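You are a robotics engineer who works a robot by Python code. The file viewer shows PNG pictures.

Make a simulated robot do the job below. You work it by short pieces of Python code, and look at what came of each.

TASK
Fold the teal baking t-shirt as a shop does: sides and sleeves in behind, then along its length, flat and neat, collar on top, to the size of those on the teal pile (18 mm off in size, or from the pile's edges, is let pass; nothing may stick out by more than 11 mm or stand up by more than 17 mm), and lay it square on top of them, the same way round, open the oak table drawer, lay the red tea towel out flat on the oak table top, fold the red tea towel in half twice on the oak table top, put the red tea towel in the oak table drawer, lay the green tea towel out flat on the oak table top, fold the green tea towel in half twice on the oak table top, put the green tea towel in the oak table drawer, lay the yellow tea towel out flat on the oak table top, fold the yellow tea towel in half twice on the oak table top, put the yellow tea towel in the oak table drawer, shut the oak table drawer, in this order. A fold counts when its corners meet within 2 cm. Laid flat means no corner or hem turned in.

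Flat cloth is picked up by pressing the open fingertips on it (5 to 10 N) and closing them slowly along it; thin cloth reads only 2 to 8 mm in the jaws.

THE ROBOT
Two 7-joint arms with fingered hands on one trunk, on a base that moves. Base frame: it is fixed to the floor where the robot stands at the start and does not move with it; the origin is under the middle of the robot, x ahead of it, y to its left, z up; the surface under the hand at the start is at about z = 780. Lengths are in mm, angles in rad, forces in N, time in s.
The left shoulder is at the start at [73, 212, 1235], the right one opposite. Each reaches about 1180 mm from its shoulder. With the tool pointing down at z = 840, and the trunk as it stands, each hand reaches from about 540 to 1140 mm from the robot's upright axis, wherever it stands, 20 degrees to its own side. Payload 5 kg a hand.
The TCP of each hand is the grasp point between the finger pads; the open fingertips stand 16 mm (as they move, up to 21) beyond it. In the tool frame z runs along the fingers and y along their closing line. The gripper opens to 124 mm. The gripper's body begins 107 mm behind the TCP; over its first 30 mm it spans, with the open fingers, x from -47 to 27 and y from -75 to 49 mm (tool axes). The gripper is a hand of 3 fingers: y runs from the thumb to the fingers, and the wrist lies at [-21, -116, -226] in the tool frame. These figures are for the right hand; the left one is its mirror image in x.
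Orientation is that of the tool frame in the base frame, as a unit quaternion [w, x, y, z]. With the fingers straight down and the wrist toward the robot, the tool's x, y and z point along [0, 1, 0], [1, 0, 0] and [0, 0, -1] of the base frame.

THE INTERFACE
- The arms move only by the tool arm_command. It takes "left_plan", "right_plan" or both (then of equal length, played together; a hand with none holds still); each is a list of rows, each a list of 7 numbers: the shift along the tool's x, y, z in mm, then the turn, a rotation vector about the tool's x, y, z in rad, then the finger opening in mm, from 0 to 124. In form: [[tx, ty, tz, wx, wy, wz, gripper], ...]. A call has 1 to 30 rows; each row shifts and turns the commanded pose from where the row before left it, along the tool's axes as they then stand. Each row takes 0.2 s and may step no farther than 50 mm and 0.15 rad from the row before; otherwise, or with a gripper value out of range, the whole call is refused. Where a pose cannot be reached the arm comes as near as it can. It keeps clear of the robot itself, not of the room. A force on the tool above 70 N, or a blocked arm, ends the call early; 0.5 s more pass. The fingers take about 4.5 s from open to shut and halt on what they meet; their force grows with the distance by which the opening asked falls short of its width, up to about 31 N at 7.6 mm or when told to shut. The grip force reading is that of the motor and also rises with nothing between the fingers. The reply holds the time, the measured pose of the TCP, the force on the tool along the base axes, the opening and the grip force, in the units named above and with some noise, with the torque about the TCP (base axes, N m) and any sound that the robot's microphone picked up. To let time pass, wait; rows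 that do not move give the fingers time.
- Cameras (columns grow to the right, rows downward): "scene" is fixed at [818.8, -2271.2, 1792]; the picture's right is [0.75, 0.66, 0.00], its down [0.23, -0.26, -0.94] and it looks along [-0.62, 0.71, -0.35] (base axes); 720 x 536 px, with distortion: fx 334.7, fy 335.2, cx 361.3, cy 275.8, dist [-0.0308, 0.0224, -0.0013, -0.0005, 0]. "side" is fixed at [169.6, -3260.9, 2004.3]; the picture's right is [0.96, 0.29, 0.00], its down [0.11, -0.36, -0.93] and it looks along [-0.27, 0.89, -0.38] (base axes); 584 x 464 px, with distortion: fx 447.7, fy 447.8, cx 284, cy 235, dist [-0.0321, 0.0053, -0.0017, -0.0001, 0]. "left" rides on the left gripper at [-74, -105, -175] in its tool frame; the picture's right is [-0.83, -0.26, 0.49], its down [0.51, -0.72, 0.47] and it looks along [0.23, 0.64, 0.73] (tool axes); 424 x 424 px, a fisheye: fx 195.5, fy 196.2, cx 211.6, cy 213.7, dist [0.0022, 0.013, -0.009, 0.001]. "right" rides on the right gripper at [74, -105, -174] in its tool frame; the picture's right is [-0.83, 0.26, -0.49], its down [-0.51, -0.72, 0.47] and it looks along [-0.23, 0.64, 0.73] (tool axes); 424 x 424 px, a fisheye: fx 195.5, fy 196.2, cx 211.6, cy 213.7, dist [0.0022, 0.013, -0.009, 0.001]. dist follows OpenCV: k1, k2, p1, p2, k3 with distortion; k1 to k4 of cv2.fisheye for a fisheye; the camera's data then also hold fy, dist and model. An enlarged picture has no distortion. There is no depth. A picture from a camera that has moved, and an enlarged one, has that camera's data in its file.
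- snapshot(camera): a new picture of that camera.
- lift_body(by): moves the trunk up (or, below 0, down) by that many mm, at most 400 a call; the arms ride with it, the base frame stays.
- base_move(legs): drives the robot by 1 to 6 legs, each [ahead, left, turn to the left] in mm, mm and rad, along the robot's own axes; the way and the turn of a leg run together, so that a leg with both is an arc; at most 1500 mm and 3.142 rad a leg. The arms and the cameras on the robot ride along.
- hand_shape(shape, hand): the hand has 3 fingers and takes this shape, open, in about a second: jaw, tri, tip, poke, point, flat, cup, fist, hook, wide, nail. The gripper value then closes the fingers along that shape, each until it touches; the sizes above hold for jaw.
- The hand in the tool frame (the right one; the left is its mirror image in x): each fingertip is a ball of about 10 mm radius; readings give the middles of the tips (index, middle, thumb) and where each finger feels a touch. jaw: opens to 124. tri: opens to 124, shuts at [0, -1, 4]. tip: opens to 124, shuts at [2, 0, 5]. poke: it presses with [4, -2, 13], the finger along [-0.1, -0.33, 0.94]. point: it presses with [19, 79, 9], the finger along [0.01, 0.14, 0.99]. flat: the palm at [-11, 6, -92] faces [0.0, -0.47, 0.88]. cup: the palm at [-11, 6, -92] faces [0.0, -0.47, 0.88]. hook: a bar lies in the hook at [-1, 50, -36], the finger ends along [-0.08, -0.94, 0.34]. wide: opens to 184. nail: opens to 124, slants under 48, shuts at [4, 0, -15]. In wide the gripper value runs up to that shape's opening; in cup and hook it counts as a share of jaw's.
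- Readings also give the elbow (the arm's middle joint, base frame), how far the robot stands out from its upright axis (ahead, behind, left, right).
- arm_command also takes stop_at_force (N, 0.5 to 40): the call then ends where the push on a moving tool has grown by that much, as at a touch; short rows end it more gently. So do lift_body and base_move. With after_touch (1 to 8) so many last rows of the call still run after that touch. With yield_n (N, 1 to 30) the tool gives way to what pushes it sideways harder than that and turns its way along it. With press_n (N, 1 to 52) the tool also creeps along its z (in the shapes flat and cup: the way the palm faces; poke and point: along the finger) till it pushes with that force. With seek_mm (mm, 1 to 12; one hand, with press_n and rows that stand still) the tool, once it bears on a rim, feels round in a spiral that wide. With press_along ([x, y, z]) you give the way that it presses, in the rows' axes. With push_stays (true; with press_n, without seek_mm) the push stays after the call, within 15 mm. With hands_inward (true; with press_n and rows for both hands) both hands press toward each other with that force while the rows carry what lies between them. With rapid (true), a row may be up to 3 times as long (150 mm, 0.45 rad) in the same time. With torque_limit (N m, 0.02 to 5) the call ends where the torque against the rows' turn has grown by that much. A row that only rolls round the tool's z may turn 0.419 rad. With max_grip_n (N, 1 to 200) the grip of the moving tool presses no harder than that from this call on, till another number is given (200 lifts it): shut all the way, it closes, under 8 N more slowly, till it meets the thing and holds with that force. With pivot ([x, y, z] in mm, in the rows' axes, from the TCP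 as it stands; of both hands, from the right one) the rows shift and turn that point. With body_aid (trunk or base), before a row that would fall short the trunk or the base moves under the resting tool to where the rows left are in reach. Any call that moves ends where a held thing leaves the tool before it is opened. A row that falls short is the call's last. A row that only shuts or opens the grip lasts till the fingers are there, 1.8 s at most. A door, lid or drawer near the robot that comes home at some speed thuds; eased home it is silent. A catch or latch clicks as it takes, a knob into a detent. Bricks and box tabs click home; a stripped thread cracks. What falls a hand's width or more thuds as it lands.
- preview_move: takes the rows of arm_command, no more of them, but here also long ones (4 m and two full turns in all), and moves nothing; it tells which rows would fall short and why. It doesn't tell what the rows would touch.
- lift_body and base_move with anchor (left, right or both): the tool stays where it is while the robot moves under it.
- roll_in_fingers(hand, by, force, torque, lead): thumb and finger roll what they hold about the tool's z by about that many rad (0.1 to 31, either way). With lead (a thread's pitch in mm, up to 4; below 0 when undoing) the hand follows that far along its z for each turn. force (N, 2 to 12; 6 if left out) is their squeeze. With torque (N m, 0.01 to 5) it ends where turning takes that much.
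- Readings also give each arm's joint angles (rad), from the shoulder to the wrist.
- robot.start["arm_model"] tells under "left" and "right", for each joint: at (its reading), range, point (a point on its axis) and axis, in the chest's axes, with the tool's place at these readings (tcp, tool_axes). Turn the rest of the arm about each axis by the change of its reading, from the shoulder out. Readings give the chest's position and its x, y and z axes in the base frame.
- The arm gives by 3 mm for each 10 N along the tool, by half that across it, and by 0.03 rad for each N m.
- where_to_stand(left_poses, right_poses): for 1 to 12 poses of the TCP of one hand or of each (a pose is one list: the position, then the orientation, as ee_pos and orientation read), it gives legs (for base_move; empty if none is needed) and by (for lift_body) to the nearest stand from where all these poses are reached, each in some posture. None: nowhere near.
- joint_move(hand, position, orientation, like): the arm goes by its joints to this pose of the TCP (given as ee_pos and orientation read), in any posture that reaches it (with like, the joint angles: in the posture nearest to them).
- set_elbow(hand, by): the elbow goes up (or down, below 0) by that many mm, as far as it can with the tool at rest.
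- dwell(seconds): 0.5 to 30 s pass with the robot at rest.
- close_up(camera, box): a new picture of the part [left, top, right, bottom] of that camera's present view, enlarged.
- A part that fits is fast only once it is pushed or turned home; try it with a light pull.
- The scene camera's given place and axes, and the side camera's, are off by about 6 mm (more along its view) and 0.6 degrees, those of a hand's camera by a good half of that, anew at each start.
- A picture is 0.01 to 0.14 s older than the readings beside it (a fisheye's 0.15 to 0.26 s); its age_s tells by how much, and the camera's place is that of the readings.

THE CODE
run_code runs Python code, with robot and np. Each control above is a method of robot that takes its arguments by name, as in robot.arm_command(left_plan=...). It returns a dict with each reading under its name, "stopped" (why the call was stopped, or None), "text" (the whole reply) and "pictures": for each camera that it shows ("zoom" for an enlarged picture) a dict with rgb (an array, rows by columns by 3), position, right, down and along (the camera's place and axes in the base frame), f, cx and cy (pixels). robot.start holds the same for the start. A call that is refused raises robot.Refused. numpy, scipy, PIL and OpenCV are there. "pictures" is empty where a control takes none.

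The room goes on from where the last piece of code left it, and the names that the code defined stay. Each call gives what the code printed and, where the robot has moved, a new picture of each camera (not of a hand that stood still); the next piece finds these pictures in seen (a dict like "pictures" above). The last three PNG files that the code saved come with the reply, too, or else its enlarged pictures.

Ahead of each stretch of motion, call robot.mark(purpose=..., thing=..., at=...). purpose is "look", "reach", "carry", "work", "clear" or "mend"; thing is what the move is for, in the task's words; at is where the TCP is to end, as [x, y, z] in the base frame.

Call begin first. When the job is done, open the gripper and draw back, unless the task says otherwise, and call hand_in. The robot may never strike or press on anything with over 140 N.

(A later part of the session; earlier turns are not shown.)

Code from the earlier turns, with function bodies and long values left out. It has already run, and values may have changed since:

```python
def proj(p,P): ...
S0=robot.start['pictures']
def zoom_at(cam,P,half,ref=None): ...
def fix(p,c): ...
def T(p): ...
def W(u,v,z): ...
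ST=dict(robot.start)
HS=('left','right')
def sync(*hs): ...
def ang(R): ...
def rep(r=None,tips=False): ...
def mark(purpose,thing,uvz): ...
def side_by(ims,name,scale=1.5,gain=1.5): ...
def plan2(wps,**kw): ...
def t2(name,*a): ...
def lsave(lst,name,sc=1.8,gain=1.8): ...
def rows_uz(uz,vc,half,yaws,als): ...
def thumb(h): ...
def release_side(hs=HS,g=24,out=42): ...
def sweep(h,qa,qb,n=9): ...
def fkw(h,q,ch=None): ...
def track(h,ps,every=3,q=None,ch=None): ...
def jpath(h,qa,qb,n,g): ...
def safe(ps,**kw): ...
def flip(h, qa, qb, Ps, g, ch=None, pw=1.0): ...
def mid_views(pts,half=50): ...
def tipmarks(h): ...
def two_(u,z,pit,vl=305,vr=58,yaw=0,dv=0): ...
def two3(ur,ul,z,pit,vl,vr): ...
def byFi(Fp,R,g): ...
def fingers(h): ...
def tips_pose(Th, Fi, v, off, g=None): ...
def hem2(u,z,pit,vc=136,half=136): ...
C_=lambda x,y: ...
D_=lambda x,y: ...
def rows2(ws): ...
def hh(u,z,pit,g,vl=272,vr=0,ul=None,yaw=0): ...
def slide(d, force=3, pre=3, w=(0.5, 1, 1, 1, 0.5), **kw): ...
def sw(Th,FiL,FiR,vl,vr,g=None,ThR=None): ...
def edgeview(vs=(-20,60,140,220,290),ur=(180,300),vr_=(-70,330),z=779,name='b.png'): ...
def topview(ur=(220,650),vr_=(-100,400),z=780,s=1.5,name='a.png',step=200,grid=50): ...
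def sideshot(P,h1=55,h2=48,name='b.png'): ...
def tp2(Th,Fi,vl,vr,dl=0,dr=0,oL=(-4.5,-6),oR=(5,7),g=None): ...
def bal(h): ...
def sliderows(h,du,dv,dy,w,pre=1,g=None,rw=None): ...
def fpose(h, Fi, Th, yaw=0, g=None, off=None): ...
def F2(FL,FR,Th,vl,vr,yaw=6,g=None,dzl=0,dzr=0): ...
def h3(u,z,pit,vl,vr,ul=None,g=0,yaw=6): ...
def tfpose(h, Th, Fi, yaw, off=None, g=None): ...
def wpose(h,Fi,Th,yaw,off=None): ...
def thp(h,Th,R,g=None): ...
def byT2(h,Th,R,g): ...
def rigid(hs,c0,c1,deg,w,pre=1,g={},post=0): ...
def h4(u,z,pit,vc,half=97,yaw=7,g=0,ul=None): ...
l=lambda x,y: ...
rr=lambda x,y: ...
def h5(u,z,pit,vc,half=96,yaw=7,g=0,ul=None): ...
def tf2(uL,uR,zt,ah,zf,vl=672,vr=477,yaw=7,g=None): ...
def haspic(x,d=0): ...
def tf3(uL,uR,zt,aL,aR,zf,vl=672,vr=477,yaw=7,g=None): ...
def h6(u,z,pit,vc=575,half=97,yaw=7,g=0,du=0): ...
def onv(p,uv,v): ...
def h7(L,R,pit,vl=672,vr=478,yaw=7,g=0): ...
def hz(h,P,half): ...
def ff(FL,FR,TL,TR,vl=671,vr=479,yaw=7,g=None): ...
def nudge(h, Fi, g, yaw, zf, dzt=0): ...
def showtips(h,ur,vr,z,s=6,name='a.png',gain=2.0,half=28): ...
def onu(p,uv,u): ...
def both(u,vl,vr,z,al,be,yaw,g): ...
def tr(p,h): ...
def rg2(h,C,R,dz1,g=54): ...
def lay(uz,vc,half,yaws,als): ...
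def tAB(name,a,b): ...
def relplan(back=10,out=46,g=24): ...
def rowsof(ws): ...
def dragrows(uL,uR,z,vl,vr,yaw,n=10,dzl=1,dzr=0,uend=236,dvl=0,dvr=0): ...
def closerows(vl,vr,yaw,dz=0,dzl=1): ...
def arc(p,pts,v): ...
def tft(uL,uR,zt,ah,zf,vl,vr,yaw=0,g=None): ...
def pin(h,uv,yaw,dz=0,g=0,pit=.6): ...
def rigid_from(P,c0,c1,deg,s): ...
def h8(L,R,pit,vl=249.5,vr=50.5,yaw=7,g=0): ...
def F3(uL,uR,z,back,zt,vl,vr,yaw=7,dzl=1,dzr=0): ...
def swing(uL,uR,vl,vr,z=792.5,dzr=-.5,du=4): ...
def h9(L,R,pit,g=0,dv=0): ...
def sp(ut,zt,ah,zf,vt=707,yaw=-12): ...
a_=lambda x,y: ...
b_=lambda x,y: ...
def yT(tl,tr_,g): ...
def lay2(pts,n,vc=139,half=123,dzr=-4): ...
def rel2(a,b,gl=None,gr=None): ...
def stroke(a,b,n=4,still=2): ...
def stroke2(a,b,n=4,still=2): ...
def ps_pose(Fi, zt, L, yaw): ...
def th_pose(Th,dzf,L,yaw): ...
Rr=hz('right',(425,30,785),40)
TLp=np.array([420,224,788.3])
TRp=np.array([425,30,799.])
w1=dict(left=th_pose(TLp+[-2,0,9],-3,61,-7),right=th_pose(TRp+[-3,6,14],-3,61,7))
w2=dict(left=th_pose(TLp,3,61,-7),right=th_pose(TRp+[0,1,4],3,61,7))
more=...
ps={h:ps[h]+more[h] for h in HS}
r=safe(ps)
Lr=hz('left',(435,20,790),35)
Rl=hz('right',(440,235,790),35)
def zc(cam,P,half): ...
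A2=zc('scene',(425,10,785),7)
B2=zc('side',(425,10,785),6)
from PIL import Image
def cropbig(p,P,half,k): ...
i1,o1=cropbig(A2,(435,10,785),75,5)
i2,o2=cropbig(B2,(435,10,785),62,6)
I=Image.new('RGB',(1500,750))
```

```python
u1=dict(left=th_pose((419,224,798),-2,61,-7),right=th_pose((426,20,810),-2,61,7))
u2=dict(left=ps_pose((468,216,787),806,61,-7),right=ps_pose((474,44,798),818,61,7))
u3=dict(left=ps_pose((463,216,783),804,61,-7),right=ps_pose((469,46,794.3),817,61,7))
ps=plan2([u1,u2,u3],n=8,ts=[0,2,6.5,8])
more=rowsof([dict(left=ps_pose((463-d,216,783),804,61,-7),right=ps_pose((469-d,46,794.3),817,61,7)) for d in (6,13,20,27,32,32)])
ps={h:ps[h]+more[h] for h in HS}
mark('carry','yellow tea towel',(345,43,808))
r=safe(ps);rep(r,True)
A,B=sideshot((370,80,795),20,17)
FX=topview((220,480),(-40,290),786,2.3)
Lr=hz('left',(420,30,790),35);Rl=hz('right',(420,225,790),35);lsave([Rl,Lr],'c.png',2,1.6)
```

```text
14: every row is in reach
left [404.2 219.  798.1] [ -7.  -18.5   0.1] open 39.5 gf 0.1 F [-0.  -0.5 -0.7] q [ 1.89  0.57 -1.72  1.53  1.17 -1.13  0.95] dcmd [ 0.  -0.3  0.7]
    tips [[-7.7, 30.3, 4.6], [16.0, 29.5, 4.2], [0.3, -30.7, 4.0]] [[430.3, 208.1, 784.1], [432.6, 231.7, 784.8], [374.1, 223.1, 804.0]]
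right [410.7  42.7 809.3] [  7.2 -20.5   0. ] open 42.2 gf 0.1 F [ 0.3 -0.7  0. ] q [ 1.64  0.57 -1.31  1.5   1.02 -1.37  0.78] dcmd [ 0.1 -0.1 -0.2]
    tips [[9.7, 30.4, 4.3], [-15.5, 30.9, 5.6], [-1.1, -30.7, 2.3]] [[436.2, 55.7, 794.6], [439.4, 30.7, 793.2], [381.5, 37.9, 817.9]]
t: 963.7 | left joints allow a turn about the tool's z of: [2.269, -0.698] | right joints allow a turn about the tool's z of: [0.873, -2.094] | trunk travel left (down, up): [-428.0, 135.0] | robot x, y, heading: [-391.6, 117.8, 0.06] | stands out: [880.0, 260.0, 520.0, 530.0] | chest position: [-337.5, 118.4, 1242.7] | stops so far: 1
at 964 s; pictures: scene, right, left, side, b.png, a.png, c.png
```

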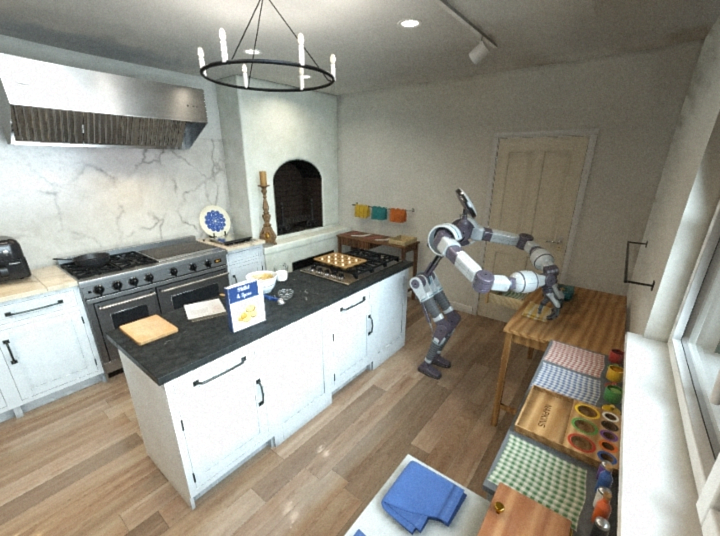

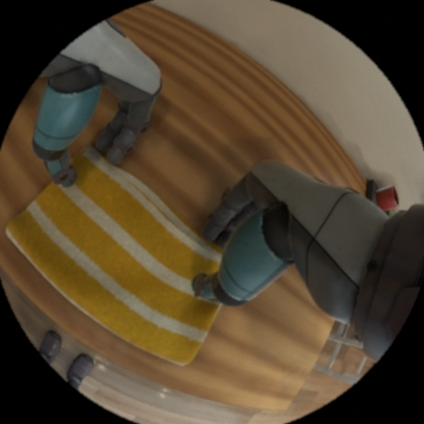

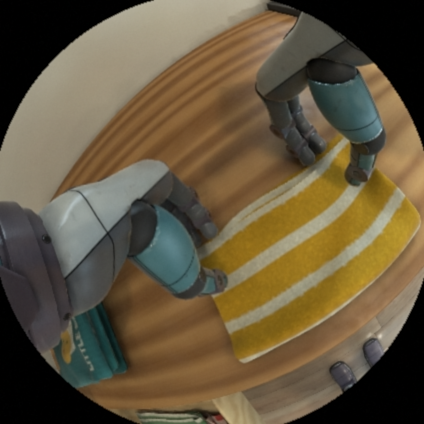

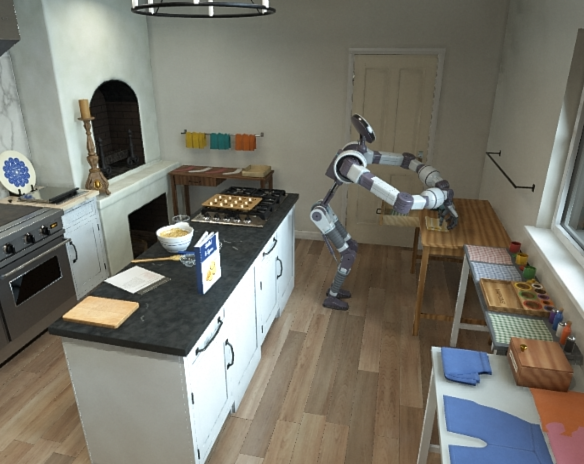

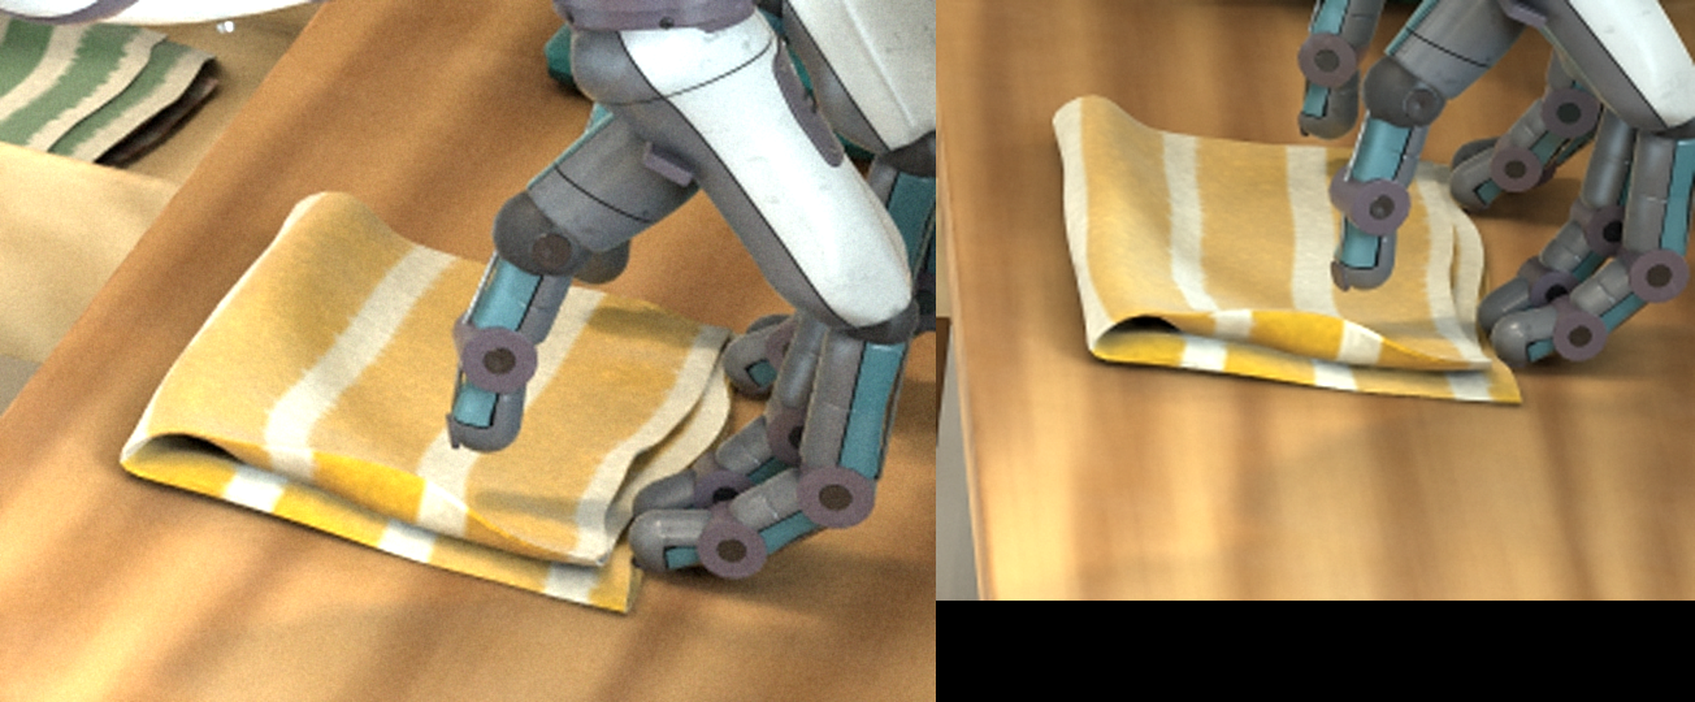

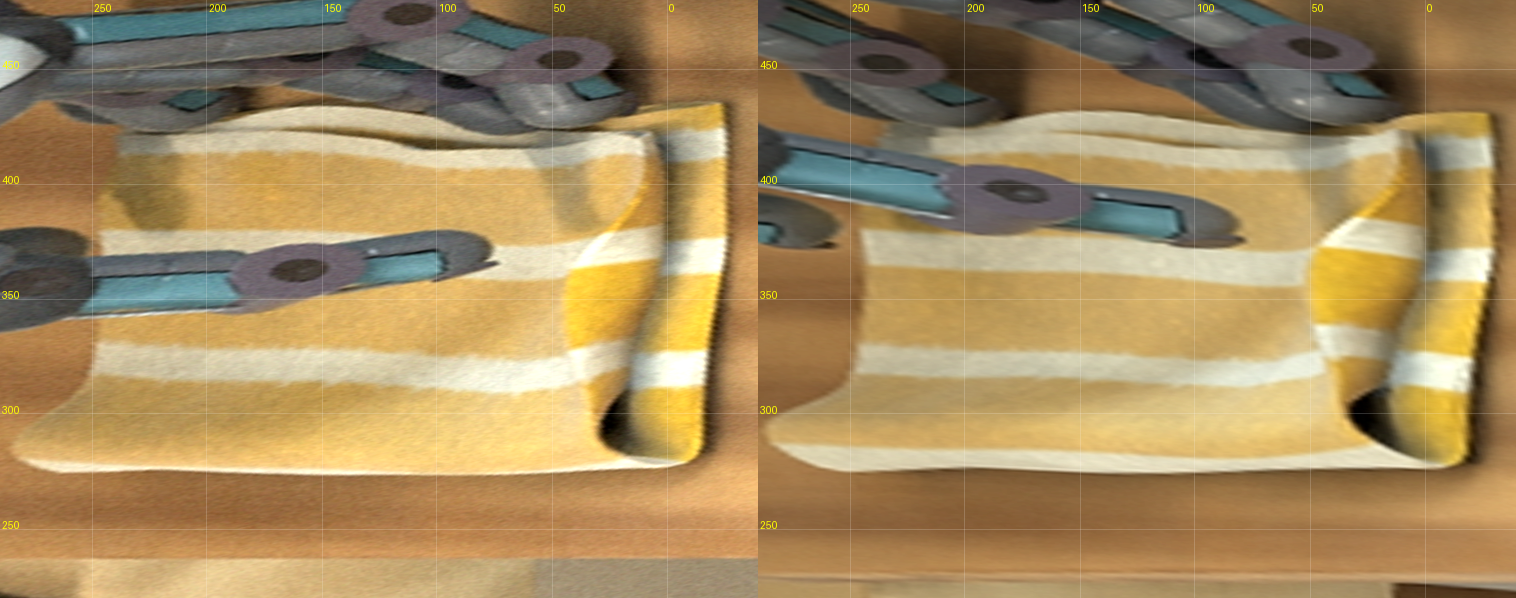

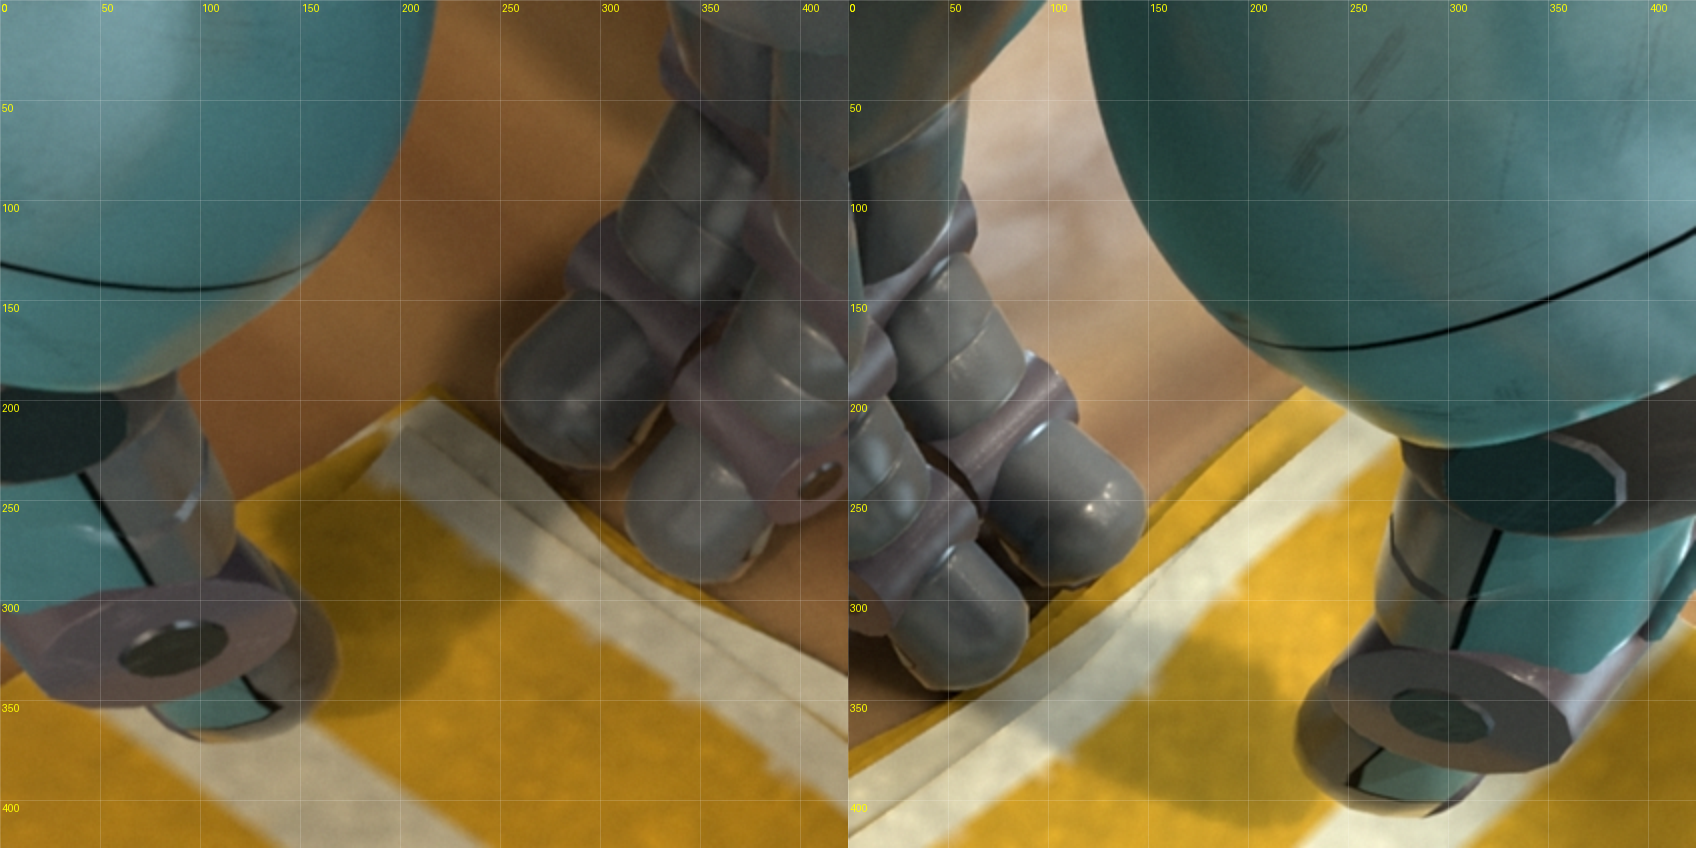

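```python
for n,a,b in [('topR',(604,564),(1490,364)),('lowR',(627,612),(1521,404)),('noseR',(121,463),(1089,350)),('noseL',(300,197),(1053,116))]: tAB(n,a,b)
def big(P,name='b.png',h1=70,h2=58):
    A2=zc('scene',P,7);B2=zc('side',P,6)
    i1,o1=cropbig(A2,P,h1,375/h1);i2,o2=cropbig(B2,P,h2,375/h2)
    I=Image.new('RGB',(1502,750));I.paste(i1,(0,0));I.paste(i2,(752,0));I=Image.fromarray(np.clip(np.asarray(I)*1.45,0,255).astype(np.uint8));I.save(name)
    def tb(n,a,b): return t2(n,(A2,(o1[0]+a[0]*h1/375,o1[1]+a[1]*h1/375)),(B2,(o2[0]+(b[0]-752)*h2/375,o2[1]+b[1]*h2/375)))
    return tb
tb=big((410,10,785))
```

```text
topR [423.2  10.6 785.6] [0.2, 0.2]
lowR [434.1  -3.8 776.6] [0.5, 0.5]
noseR [277.9   1.4 781.6] [0.1, 0.1]
noseL [275.8 264.7 785.5] [2.2, 2.2]
at 964 s; pictures: b.png
```

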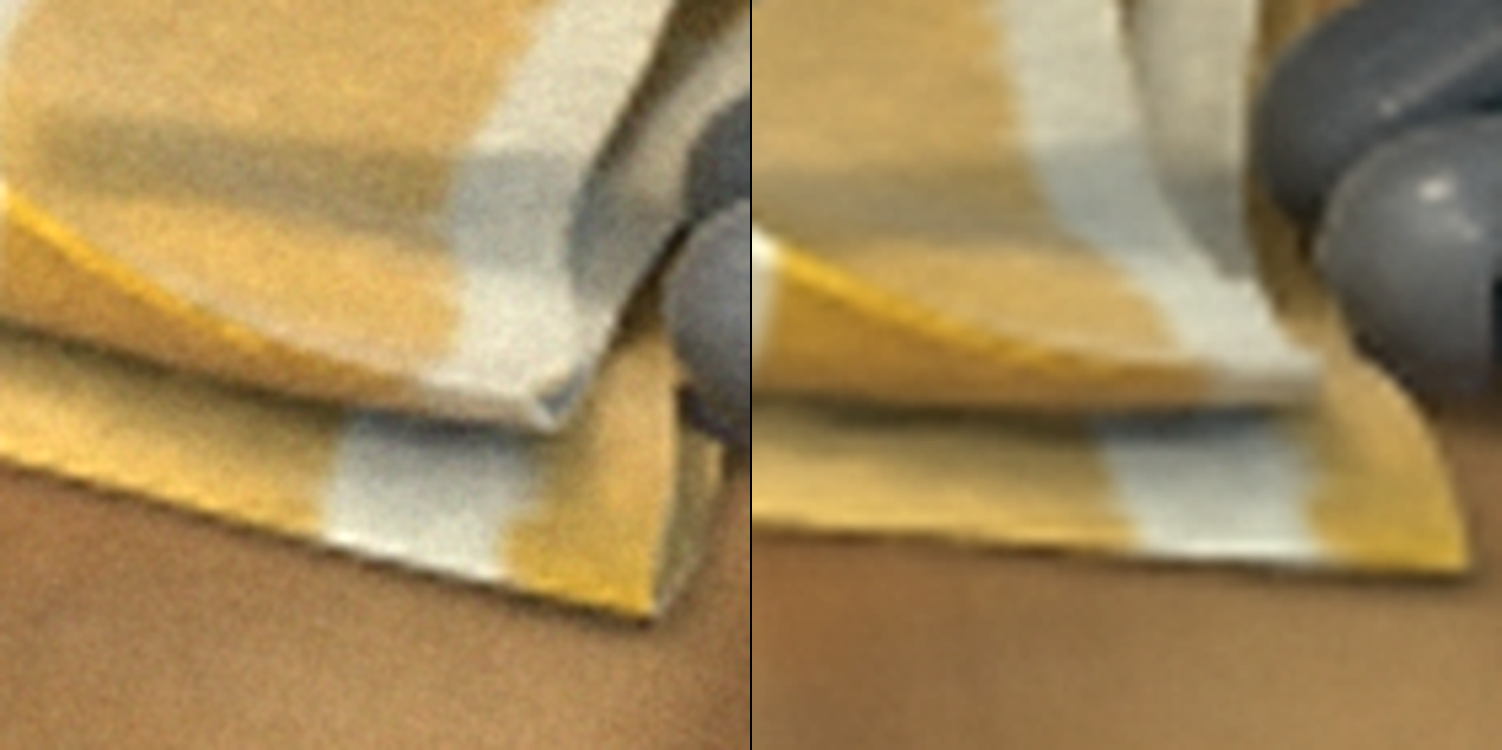

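```python
ds=32+82*np.cumsum([.5,.9,1,1,1,1,1,.8,.4])/7.6
ps=rowsof([dict(left=ps_pose((463-d,216,783),804,61,-7),right=ps_pose((469-d,46,794.5),817,61,7)) for d in list(ds)+[ds[-1]]])
mark('carry','yellow tea towel',T(ps['right'][-1][0]))
r=safe(ps);rep(r,True)
A,B=sideshot((280,80,790),22,19)
FX=topview((150,410),(-40,290),786,2.3)
Lr=hz('left',(220,40,785),45);Rl=hz('right',(220,225,785),45);lsave([Rl,Lr],'c.png',2,1.6)
```

```text
10: every row is in reach
left [323.1 219.5 798.1] [ -6.9 -18.5   0. ] open 39.5 gf 0.1 F [ 0.3 -0.4  1.8] q [ 1.88  0.67 -1.74  1.78  1.08 -1.18  1.11] dcmd [0.9 0.2 0.7]
    tips [[-7.7, 30.3, 4.6], [16.0, 29.5, 4.2], [0.3, -30.7, 4.0]] [[349.2, 208.6, 784.1], [351.5, 232.2, 784.8], [293.0, 223.4, 804.0]]
right [329.3  43.1 809.9] [  7.2 -20.5   0. ] open 42.2 gf 0.0 F [ 0.  -1.   0.1] q [ 1.59  0.68 -1.32  1.75  0.99 -1.41  0.92] dcmd [0.7 0.4 0.2]
    tips [[9.7, 30.4, 4.3], [-15.5, 30.9, 5.6], [-1.1, -30.7, 2.3]] [[354.8, 56.1, 795.2], [358.0, 31.1, 793.8], [300.1, 38.3, 818.5]]
t: 966.0 | left_touch: [[-14.2, 31.1, 15.4], -, -] | left joints allow a turn about the tool's z of: [3.491, -0.698] | right joints allow a turn about the tool's z of: [2.618, -3.491] | trunk travel left (down, up): [-428.0, 135.0] | robot x, y, heading: [-391.6, 117.8, 0.06] | stands out: [800.0, 260.0, 560.0, 570.0] | chest position: [-337.2, 118.5, 1242.3] | stops so far: 1
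at 966 s; pictures: scene, right, left, side, b.png, a.png, c.png
```

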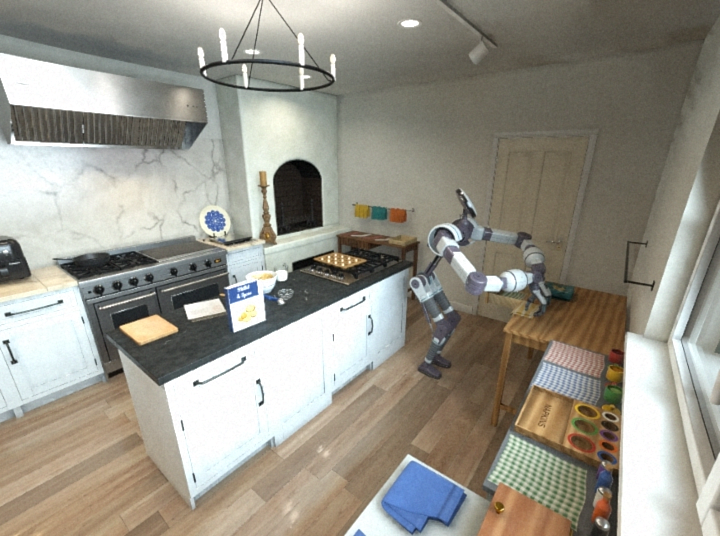

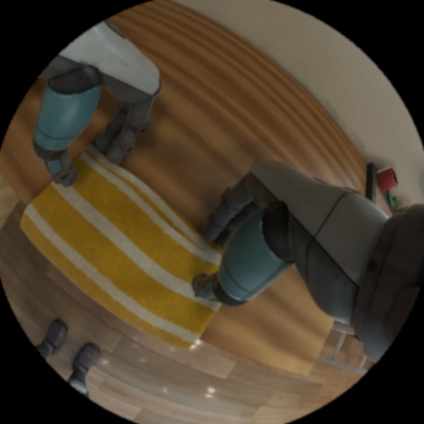

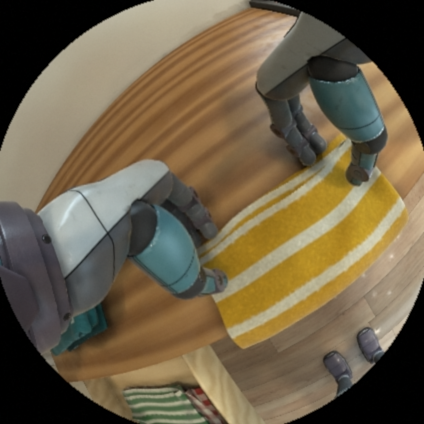

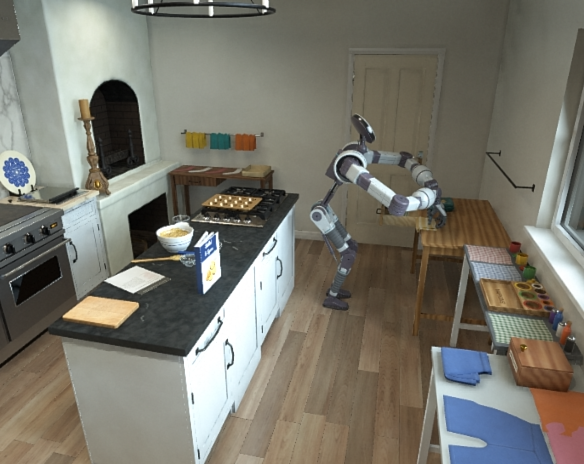

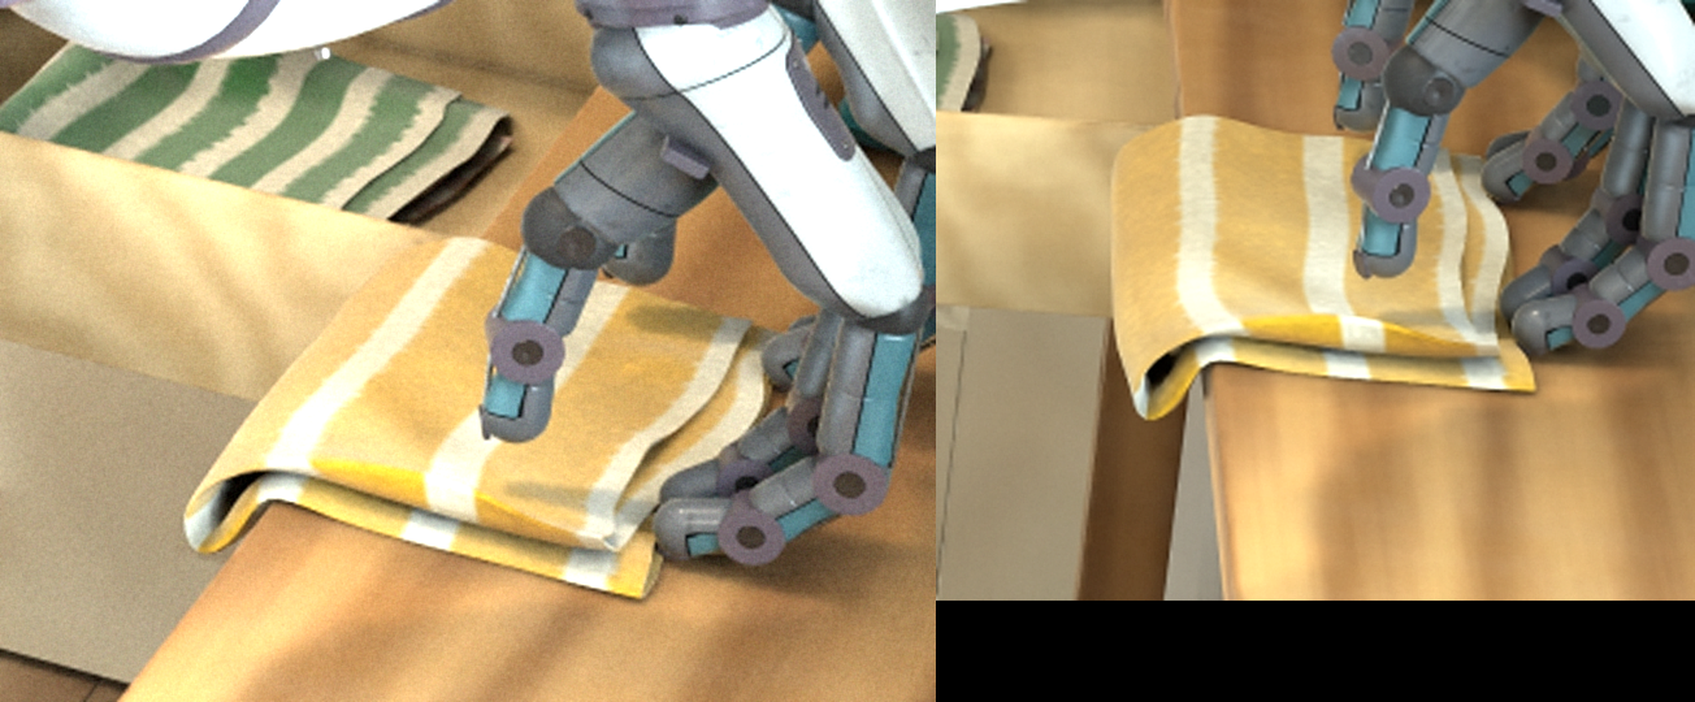

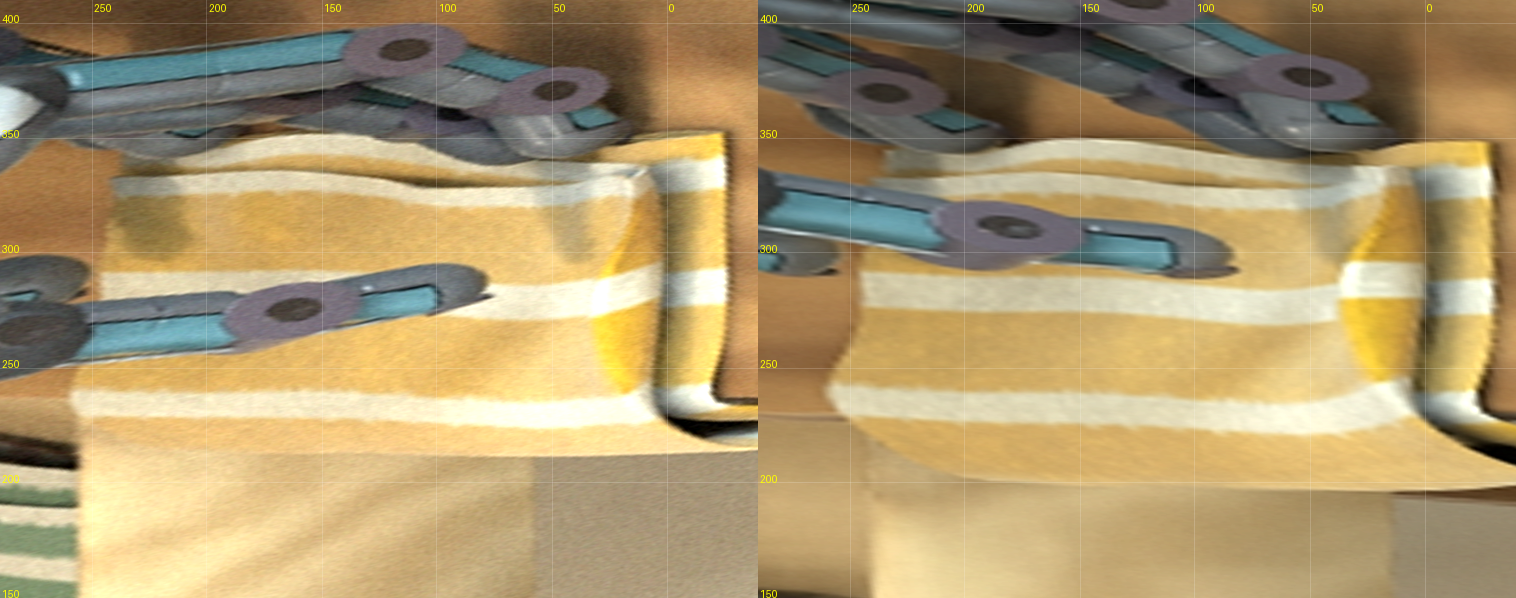

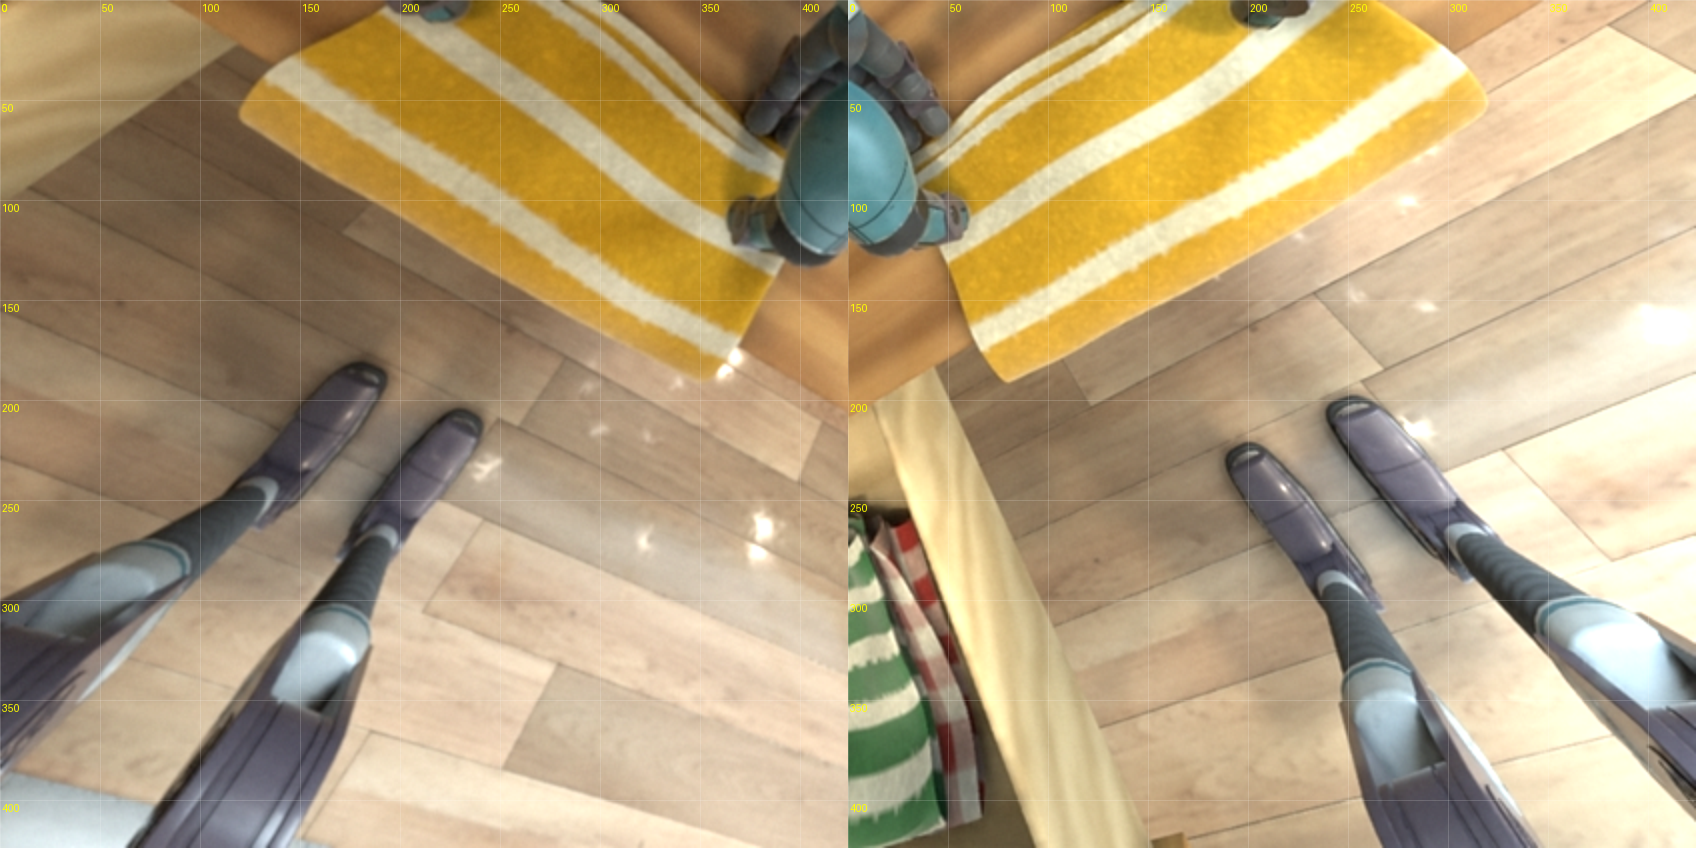

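```python
for n,a,b in [('noseR',(200,550),(1148,419)),('front',(186,515),(1135,400))]: tAB(n,a,b)
sync()
vl,vr=228,43
u1=dict(left=ps_pose((352,216,800),818,61,-7),right=ps_pose((358,45,812),830,61,7))
u2=F2((290,826),(290,828),(224,817),224,44,7,dzl=1)
u3=F2((246,812),(246,813),(174,778),vl,vr,7,dzl=1)
u4=F2((243,793),(243,792.5),(174,754),vl,vr,7,dzl=1)
ps=plan2([u1,u2,u3,u4],n=13,ts=[0,1.7,6.5,10.5,13])
for h in HS: track(h,ps[h],4)
mark('reach','yellow tea towel',u4['right'][0])
r=safe(ps);rep(r,True)
A,B=sideshot((240,60,780),20,17)
Lr=hz('left',(215,43,775),45);Rl=hz('right',(215,228,775),45);lsave([Rl,Lr],'c.png',2,1.6)
```

```text
noseR [212.8   1.4 750.5] [0.0, 0.0]
front [206.7   1.5 759.8] [2.0, 2.0]
    l [300. 224. 820.] [-7. -5.  0.] [ 1.83  0.77 -1.7   2.    0.75 -1.19  1.31] 0 [  40.  660. 1150.]
    l [223. 234. 814.] [-7. 16.  0.] [ 1.62  0.9  -1.72  2.3   0.09 -1.29  1.57] 0 [ -20.  700. 1090.]
    l [202. 236. 778.] [-7. 29. -0.] [ 1.4   0.91 -1.73  2.3  -0.37 -1.31  1.68] 0 [ -60.  710. 1030.]
    l [202. 235. 775.] [-7. 29.  0.] [ 1.38  0.91 -1.72  2.29 -0.39 -1.31  1.68] 0 [ -70.  710. 1030.]
    r [307.  40. 830.] [ 7. -4.  0.] [ 1.54  0.79 -1.33  2.01  0.69 -1.32  1.11] 0 [  10. -390. 1060.]
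    r [233.  37. 823.] [ 7. 17.  0.] [ 1.33  0.91 -1.38  2.3   0.07 -1.29  1.37] 0 [ -70. -430. 1030.]
    r [212.  36. 786.] [ 7. 28.  0.] [ 1.16  0.93 -1.42  2.3  -0.35 -1.24  1.51] 0 [-110. -430.  990.]
    r [211.  37. 782.] [ 7. 29.  0.] [ 1.14  0.92 -1.42  2.29 -0.37 -1.23  1.51] 0 [-110. -430.  990.]
13: every row is in reach
left [201.8 235.1 775.3] [-7.2 29.  -0. ] open 57.4 gf 0.0 F [-0.2 -0.3  0.1] q [ 1.53  0.89 -1.89  2.29 -0.37 -1.34  1.78] dcmd [-0.2 -0.4  0.6]
    tips [[-9.2, 38.6, 4.9], [15.1, 39.6, 5.5], [0.4, -40.9, 4.5]] [[236.5, 221.4, 789.7], [240.7, 245.4, 789.7], [168.5, 239.7, 751.5]]
right [210.8  36.4 781.5] [ 7.3 28.8 -0.2] open 59.5 gf 0.1 F [ 0.2 -0.6  0.3] q [ 1.18  0.93 -1.46  2.29 -0.37 -1.24  1.53] dcmd [-0.7 -0.1 -0.4]
    tips [[8.9, 38.9, 5.4], [-16.0, 39.7, 5.2], [-0.6, -40.4, 3.1]] [[246.1, 49.9, 795.5], [249.8, 25.3, 796.1], [177.2, 31.5, 759.3]]
t: 969.5 | left joints allow a turn about the tool's z of: [1.571, -1.047] | right joints allow a turn about the tool's z of: [1.92, -1.745] | trunk travel left (down, up): [-428.0, 135.0] | robot x, y, heading: [-391.7, 117.8, 0.06] | stands out: [650.0, 260.0, 640.0, 650.0] | chest position: [-337.3, 118.5, 1243.0] | stops so far: 1
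at 970 s; pictures: scene, right, left, side, b.png, c.png
```

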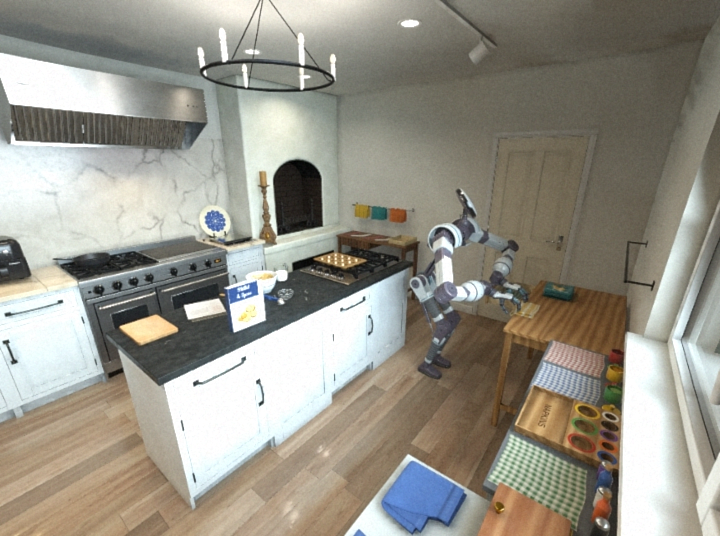

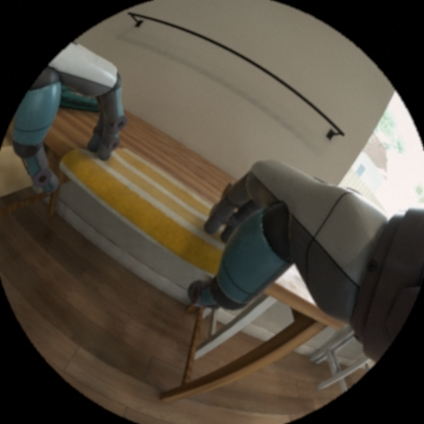

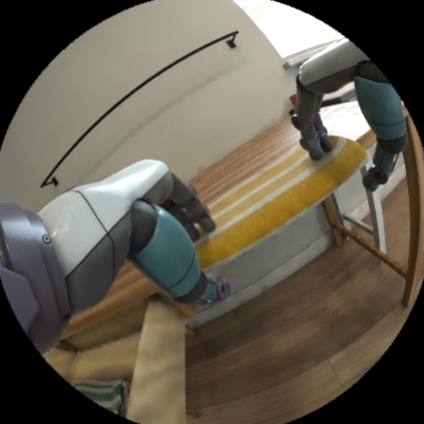

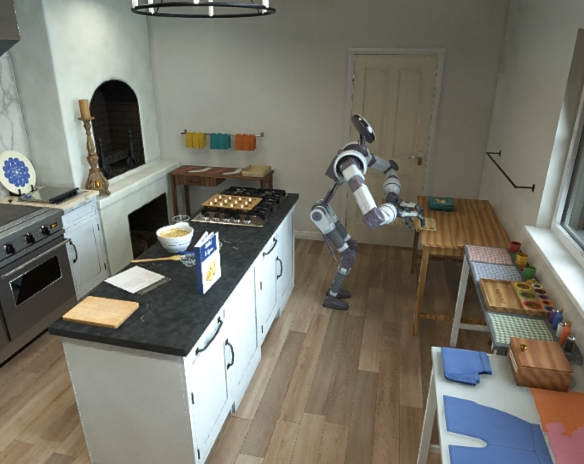

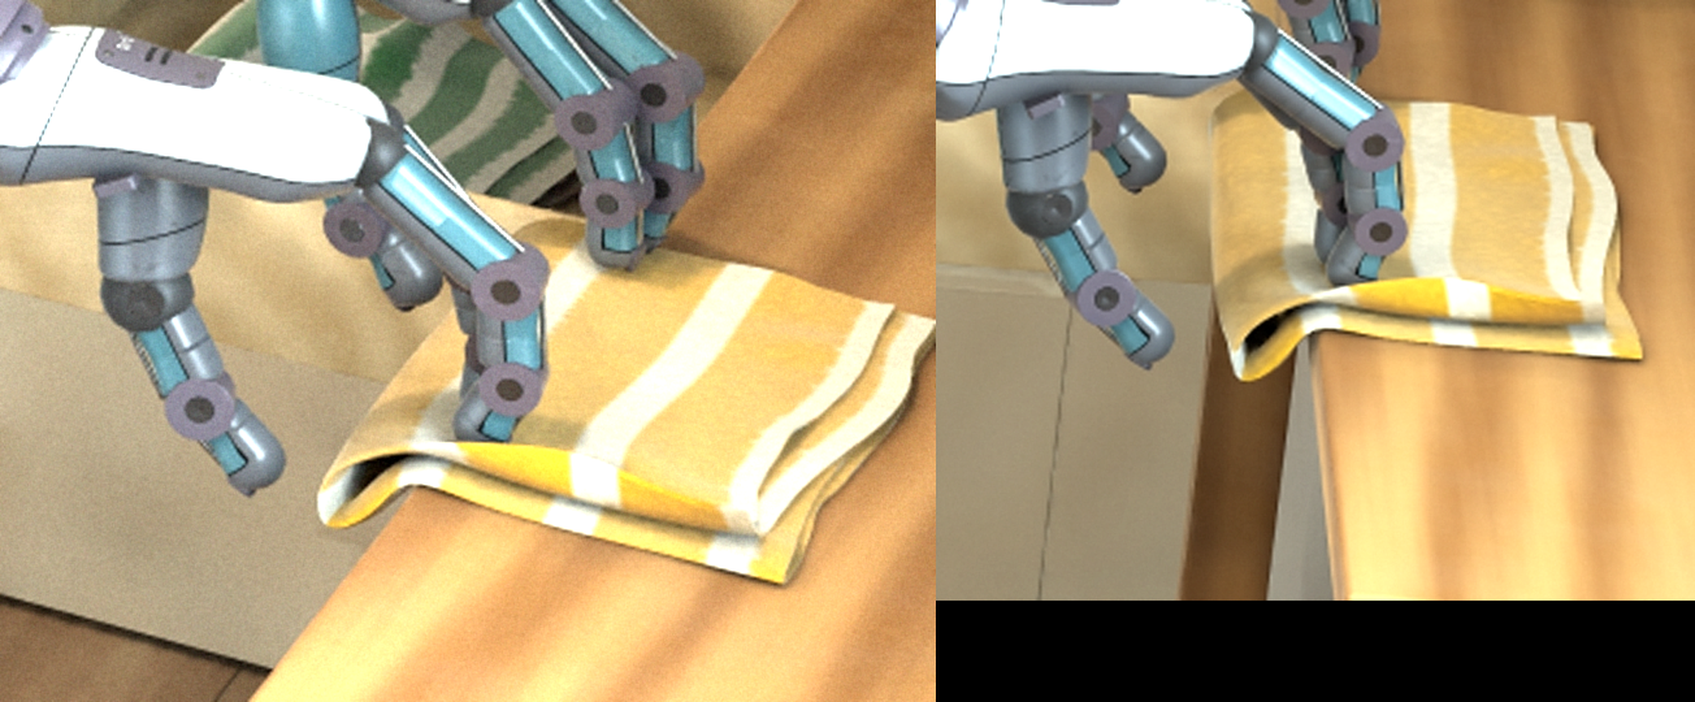

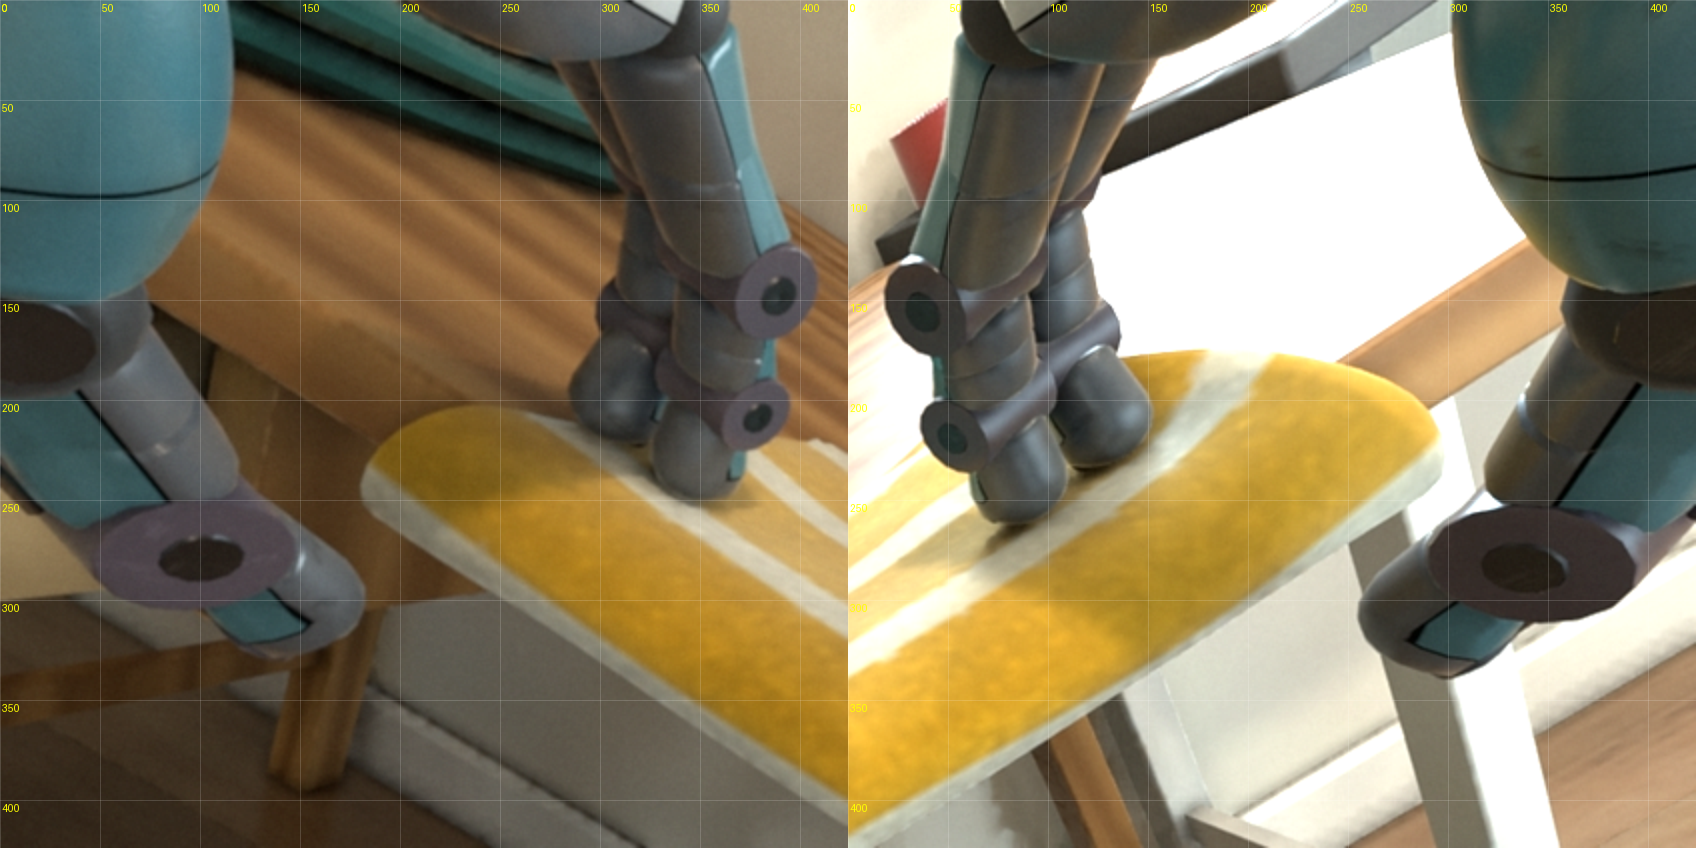

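```python
Rt=tr(Rl,'right');Lt=tr(Lr,'left')
for px in [(181,243),(188,257),(200,263),(235,204)]: print('L',onv(Rt,px,252).round(1))
for px in [(297,222),(292,240),(280,250),(220,175)]: print('R',onv(Lt,px,3).round(1))
for n,a,b in [('noseR',(335,526),(1248,380)),('front',(318,495),(1233,358))]: tAB(n,a,b)
print(ST['left_elbow'],T(ST['left_elbow']))
```

```text
L [205.3 252.  760.1]
L [209.6 252.  753. ]
L [215.6 252.  749.4]
L [224.  252.  778.7]
R [191.7   3.  771.4]
R [195.1   3.  763.5]
R [200.6   3.  758.8]
R [216.8   3.  794.5]
noseR [2.100e+02 6.000e-01 7.533e+02] [0.1, 0.1]
front [ 2.033e+02 -7.000e-01  7.629e+02] [0.8, 0.8]
[-75.1, 697.1, 1061.1] [ -34.21443727  700.29835947 1061.1       ]
at 970 s; pictures: none, as the robot has not moved
```

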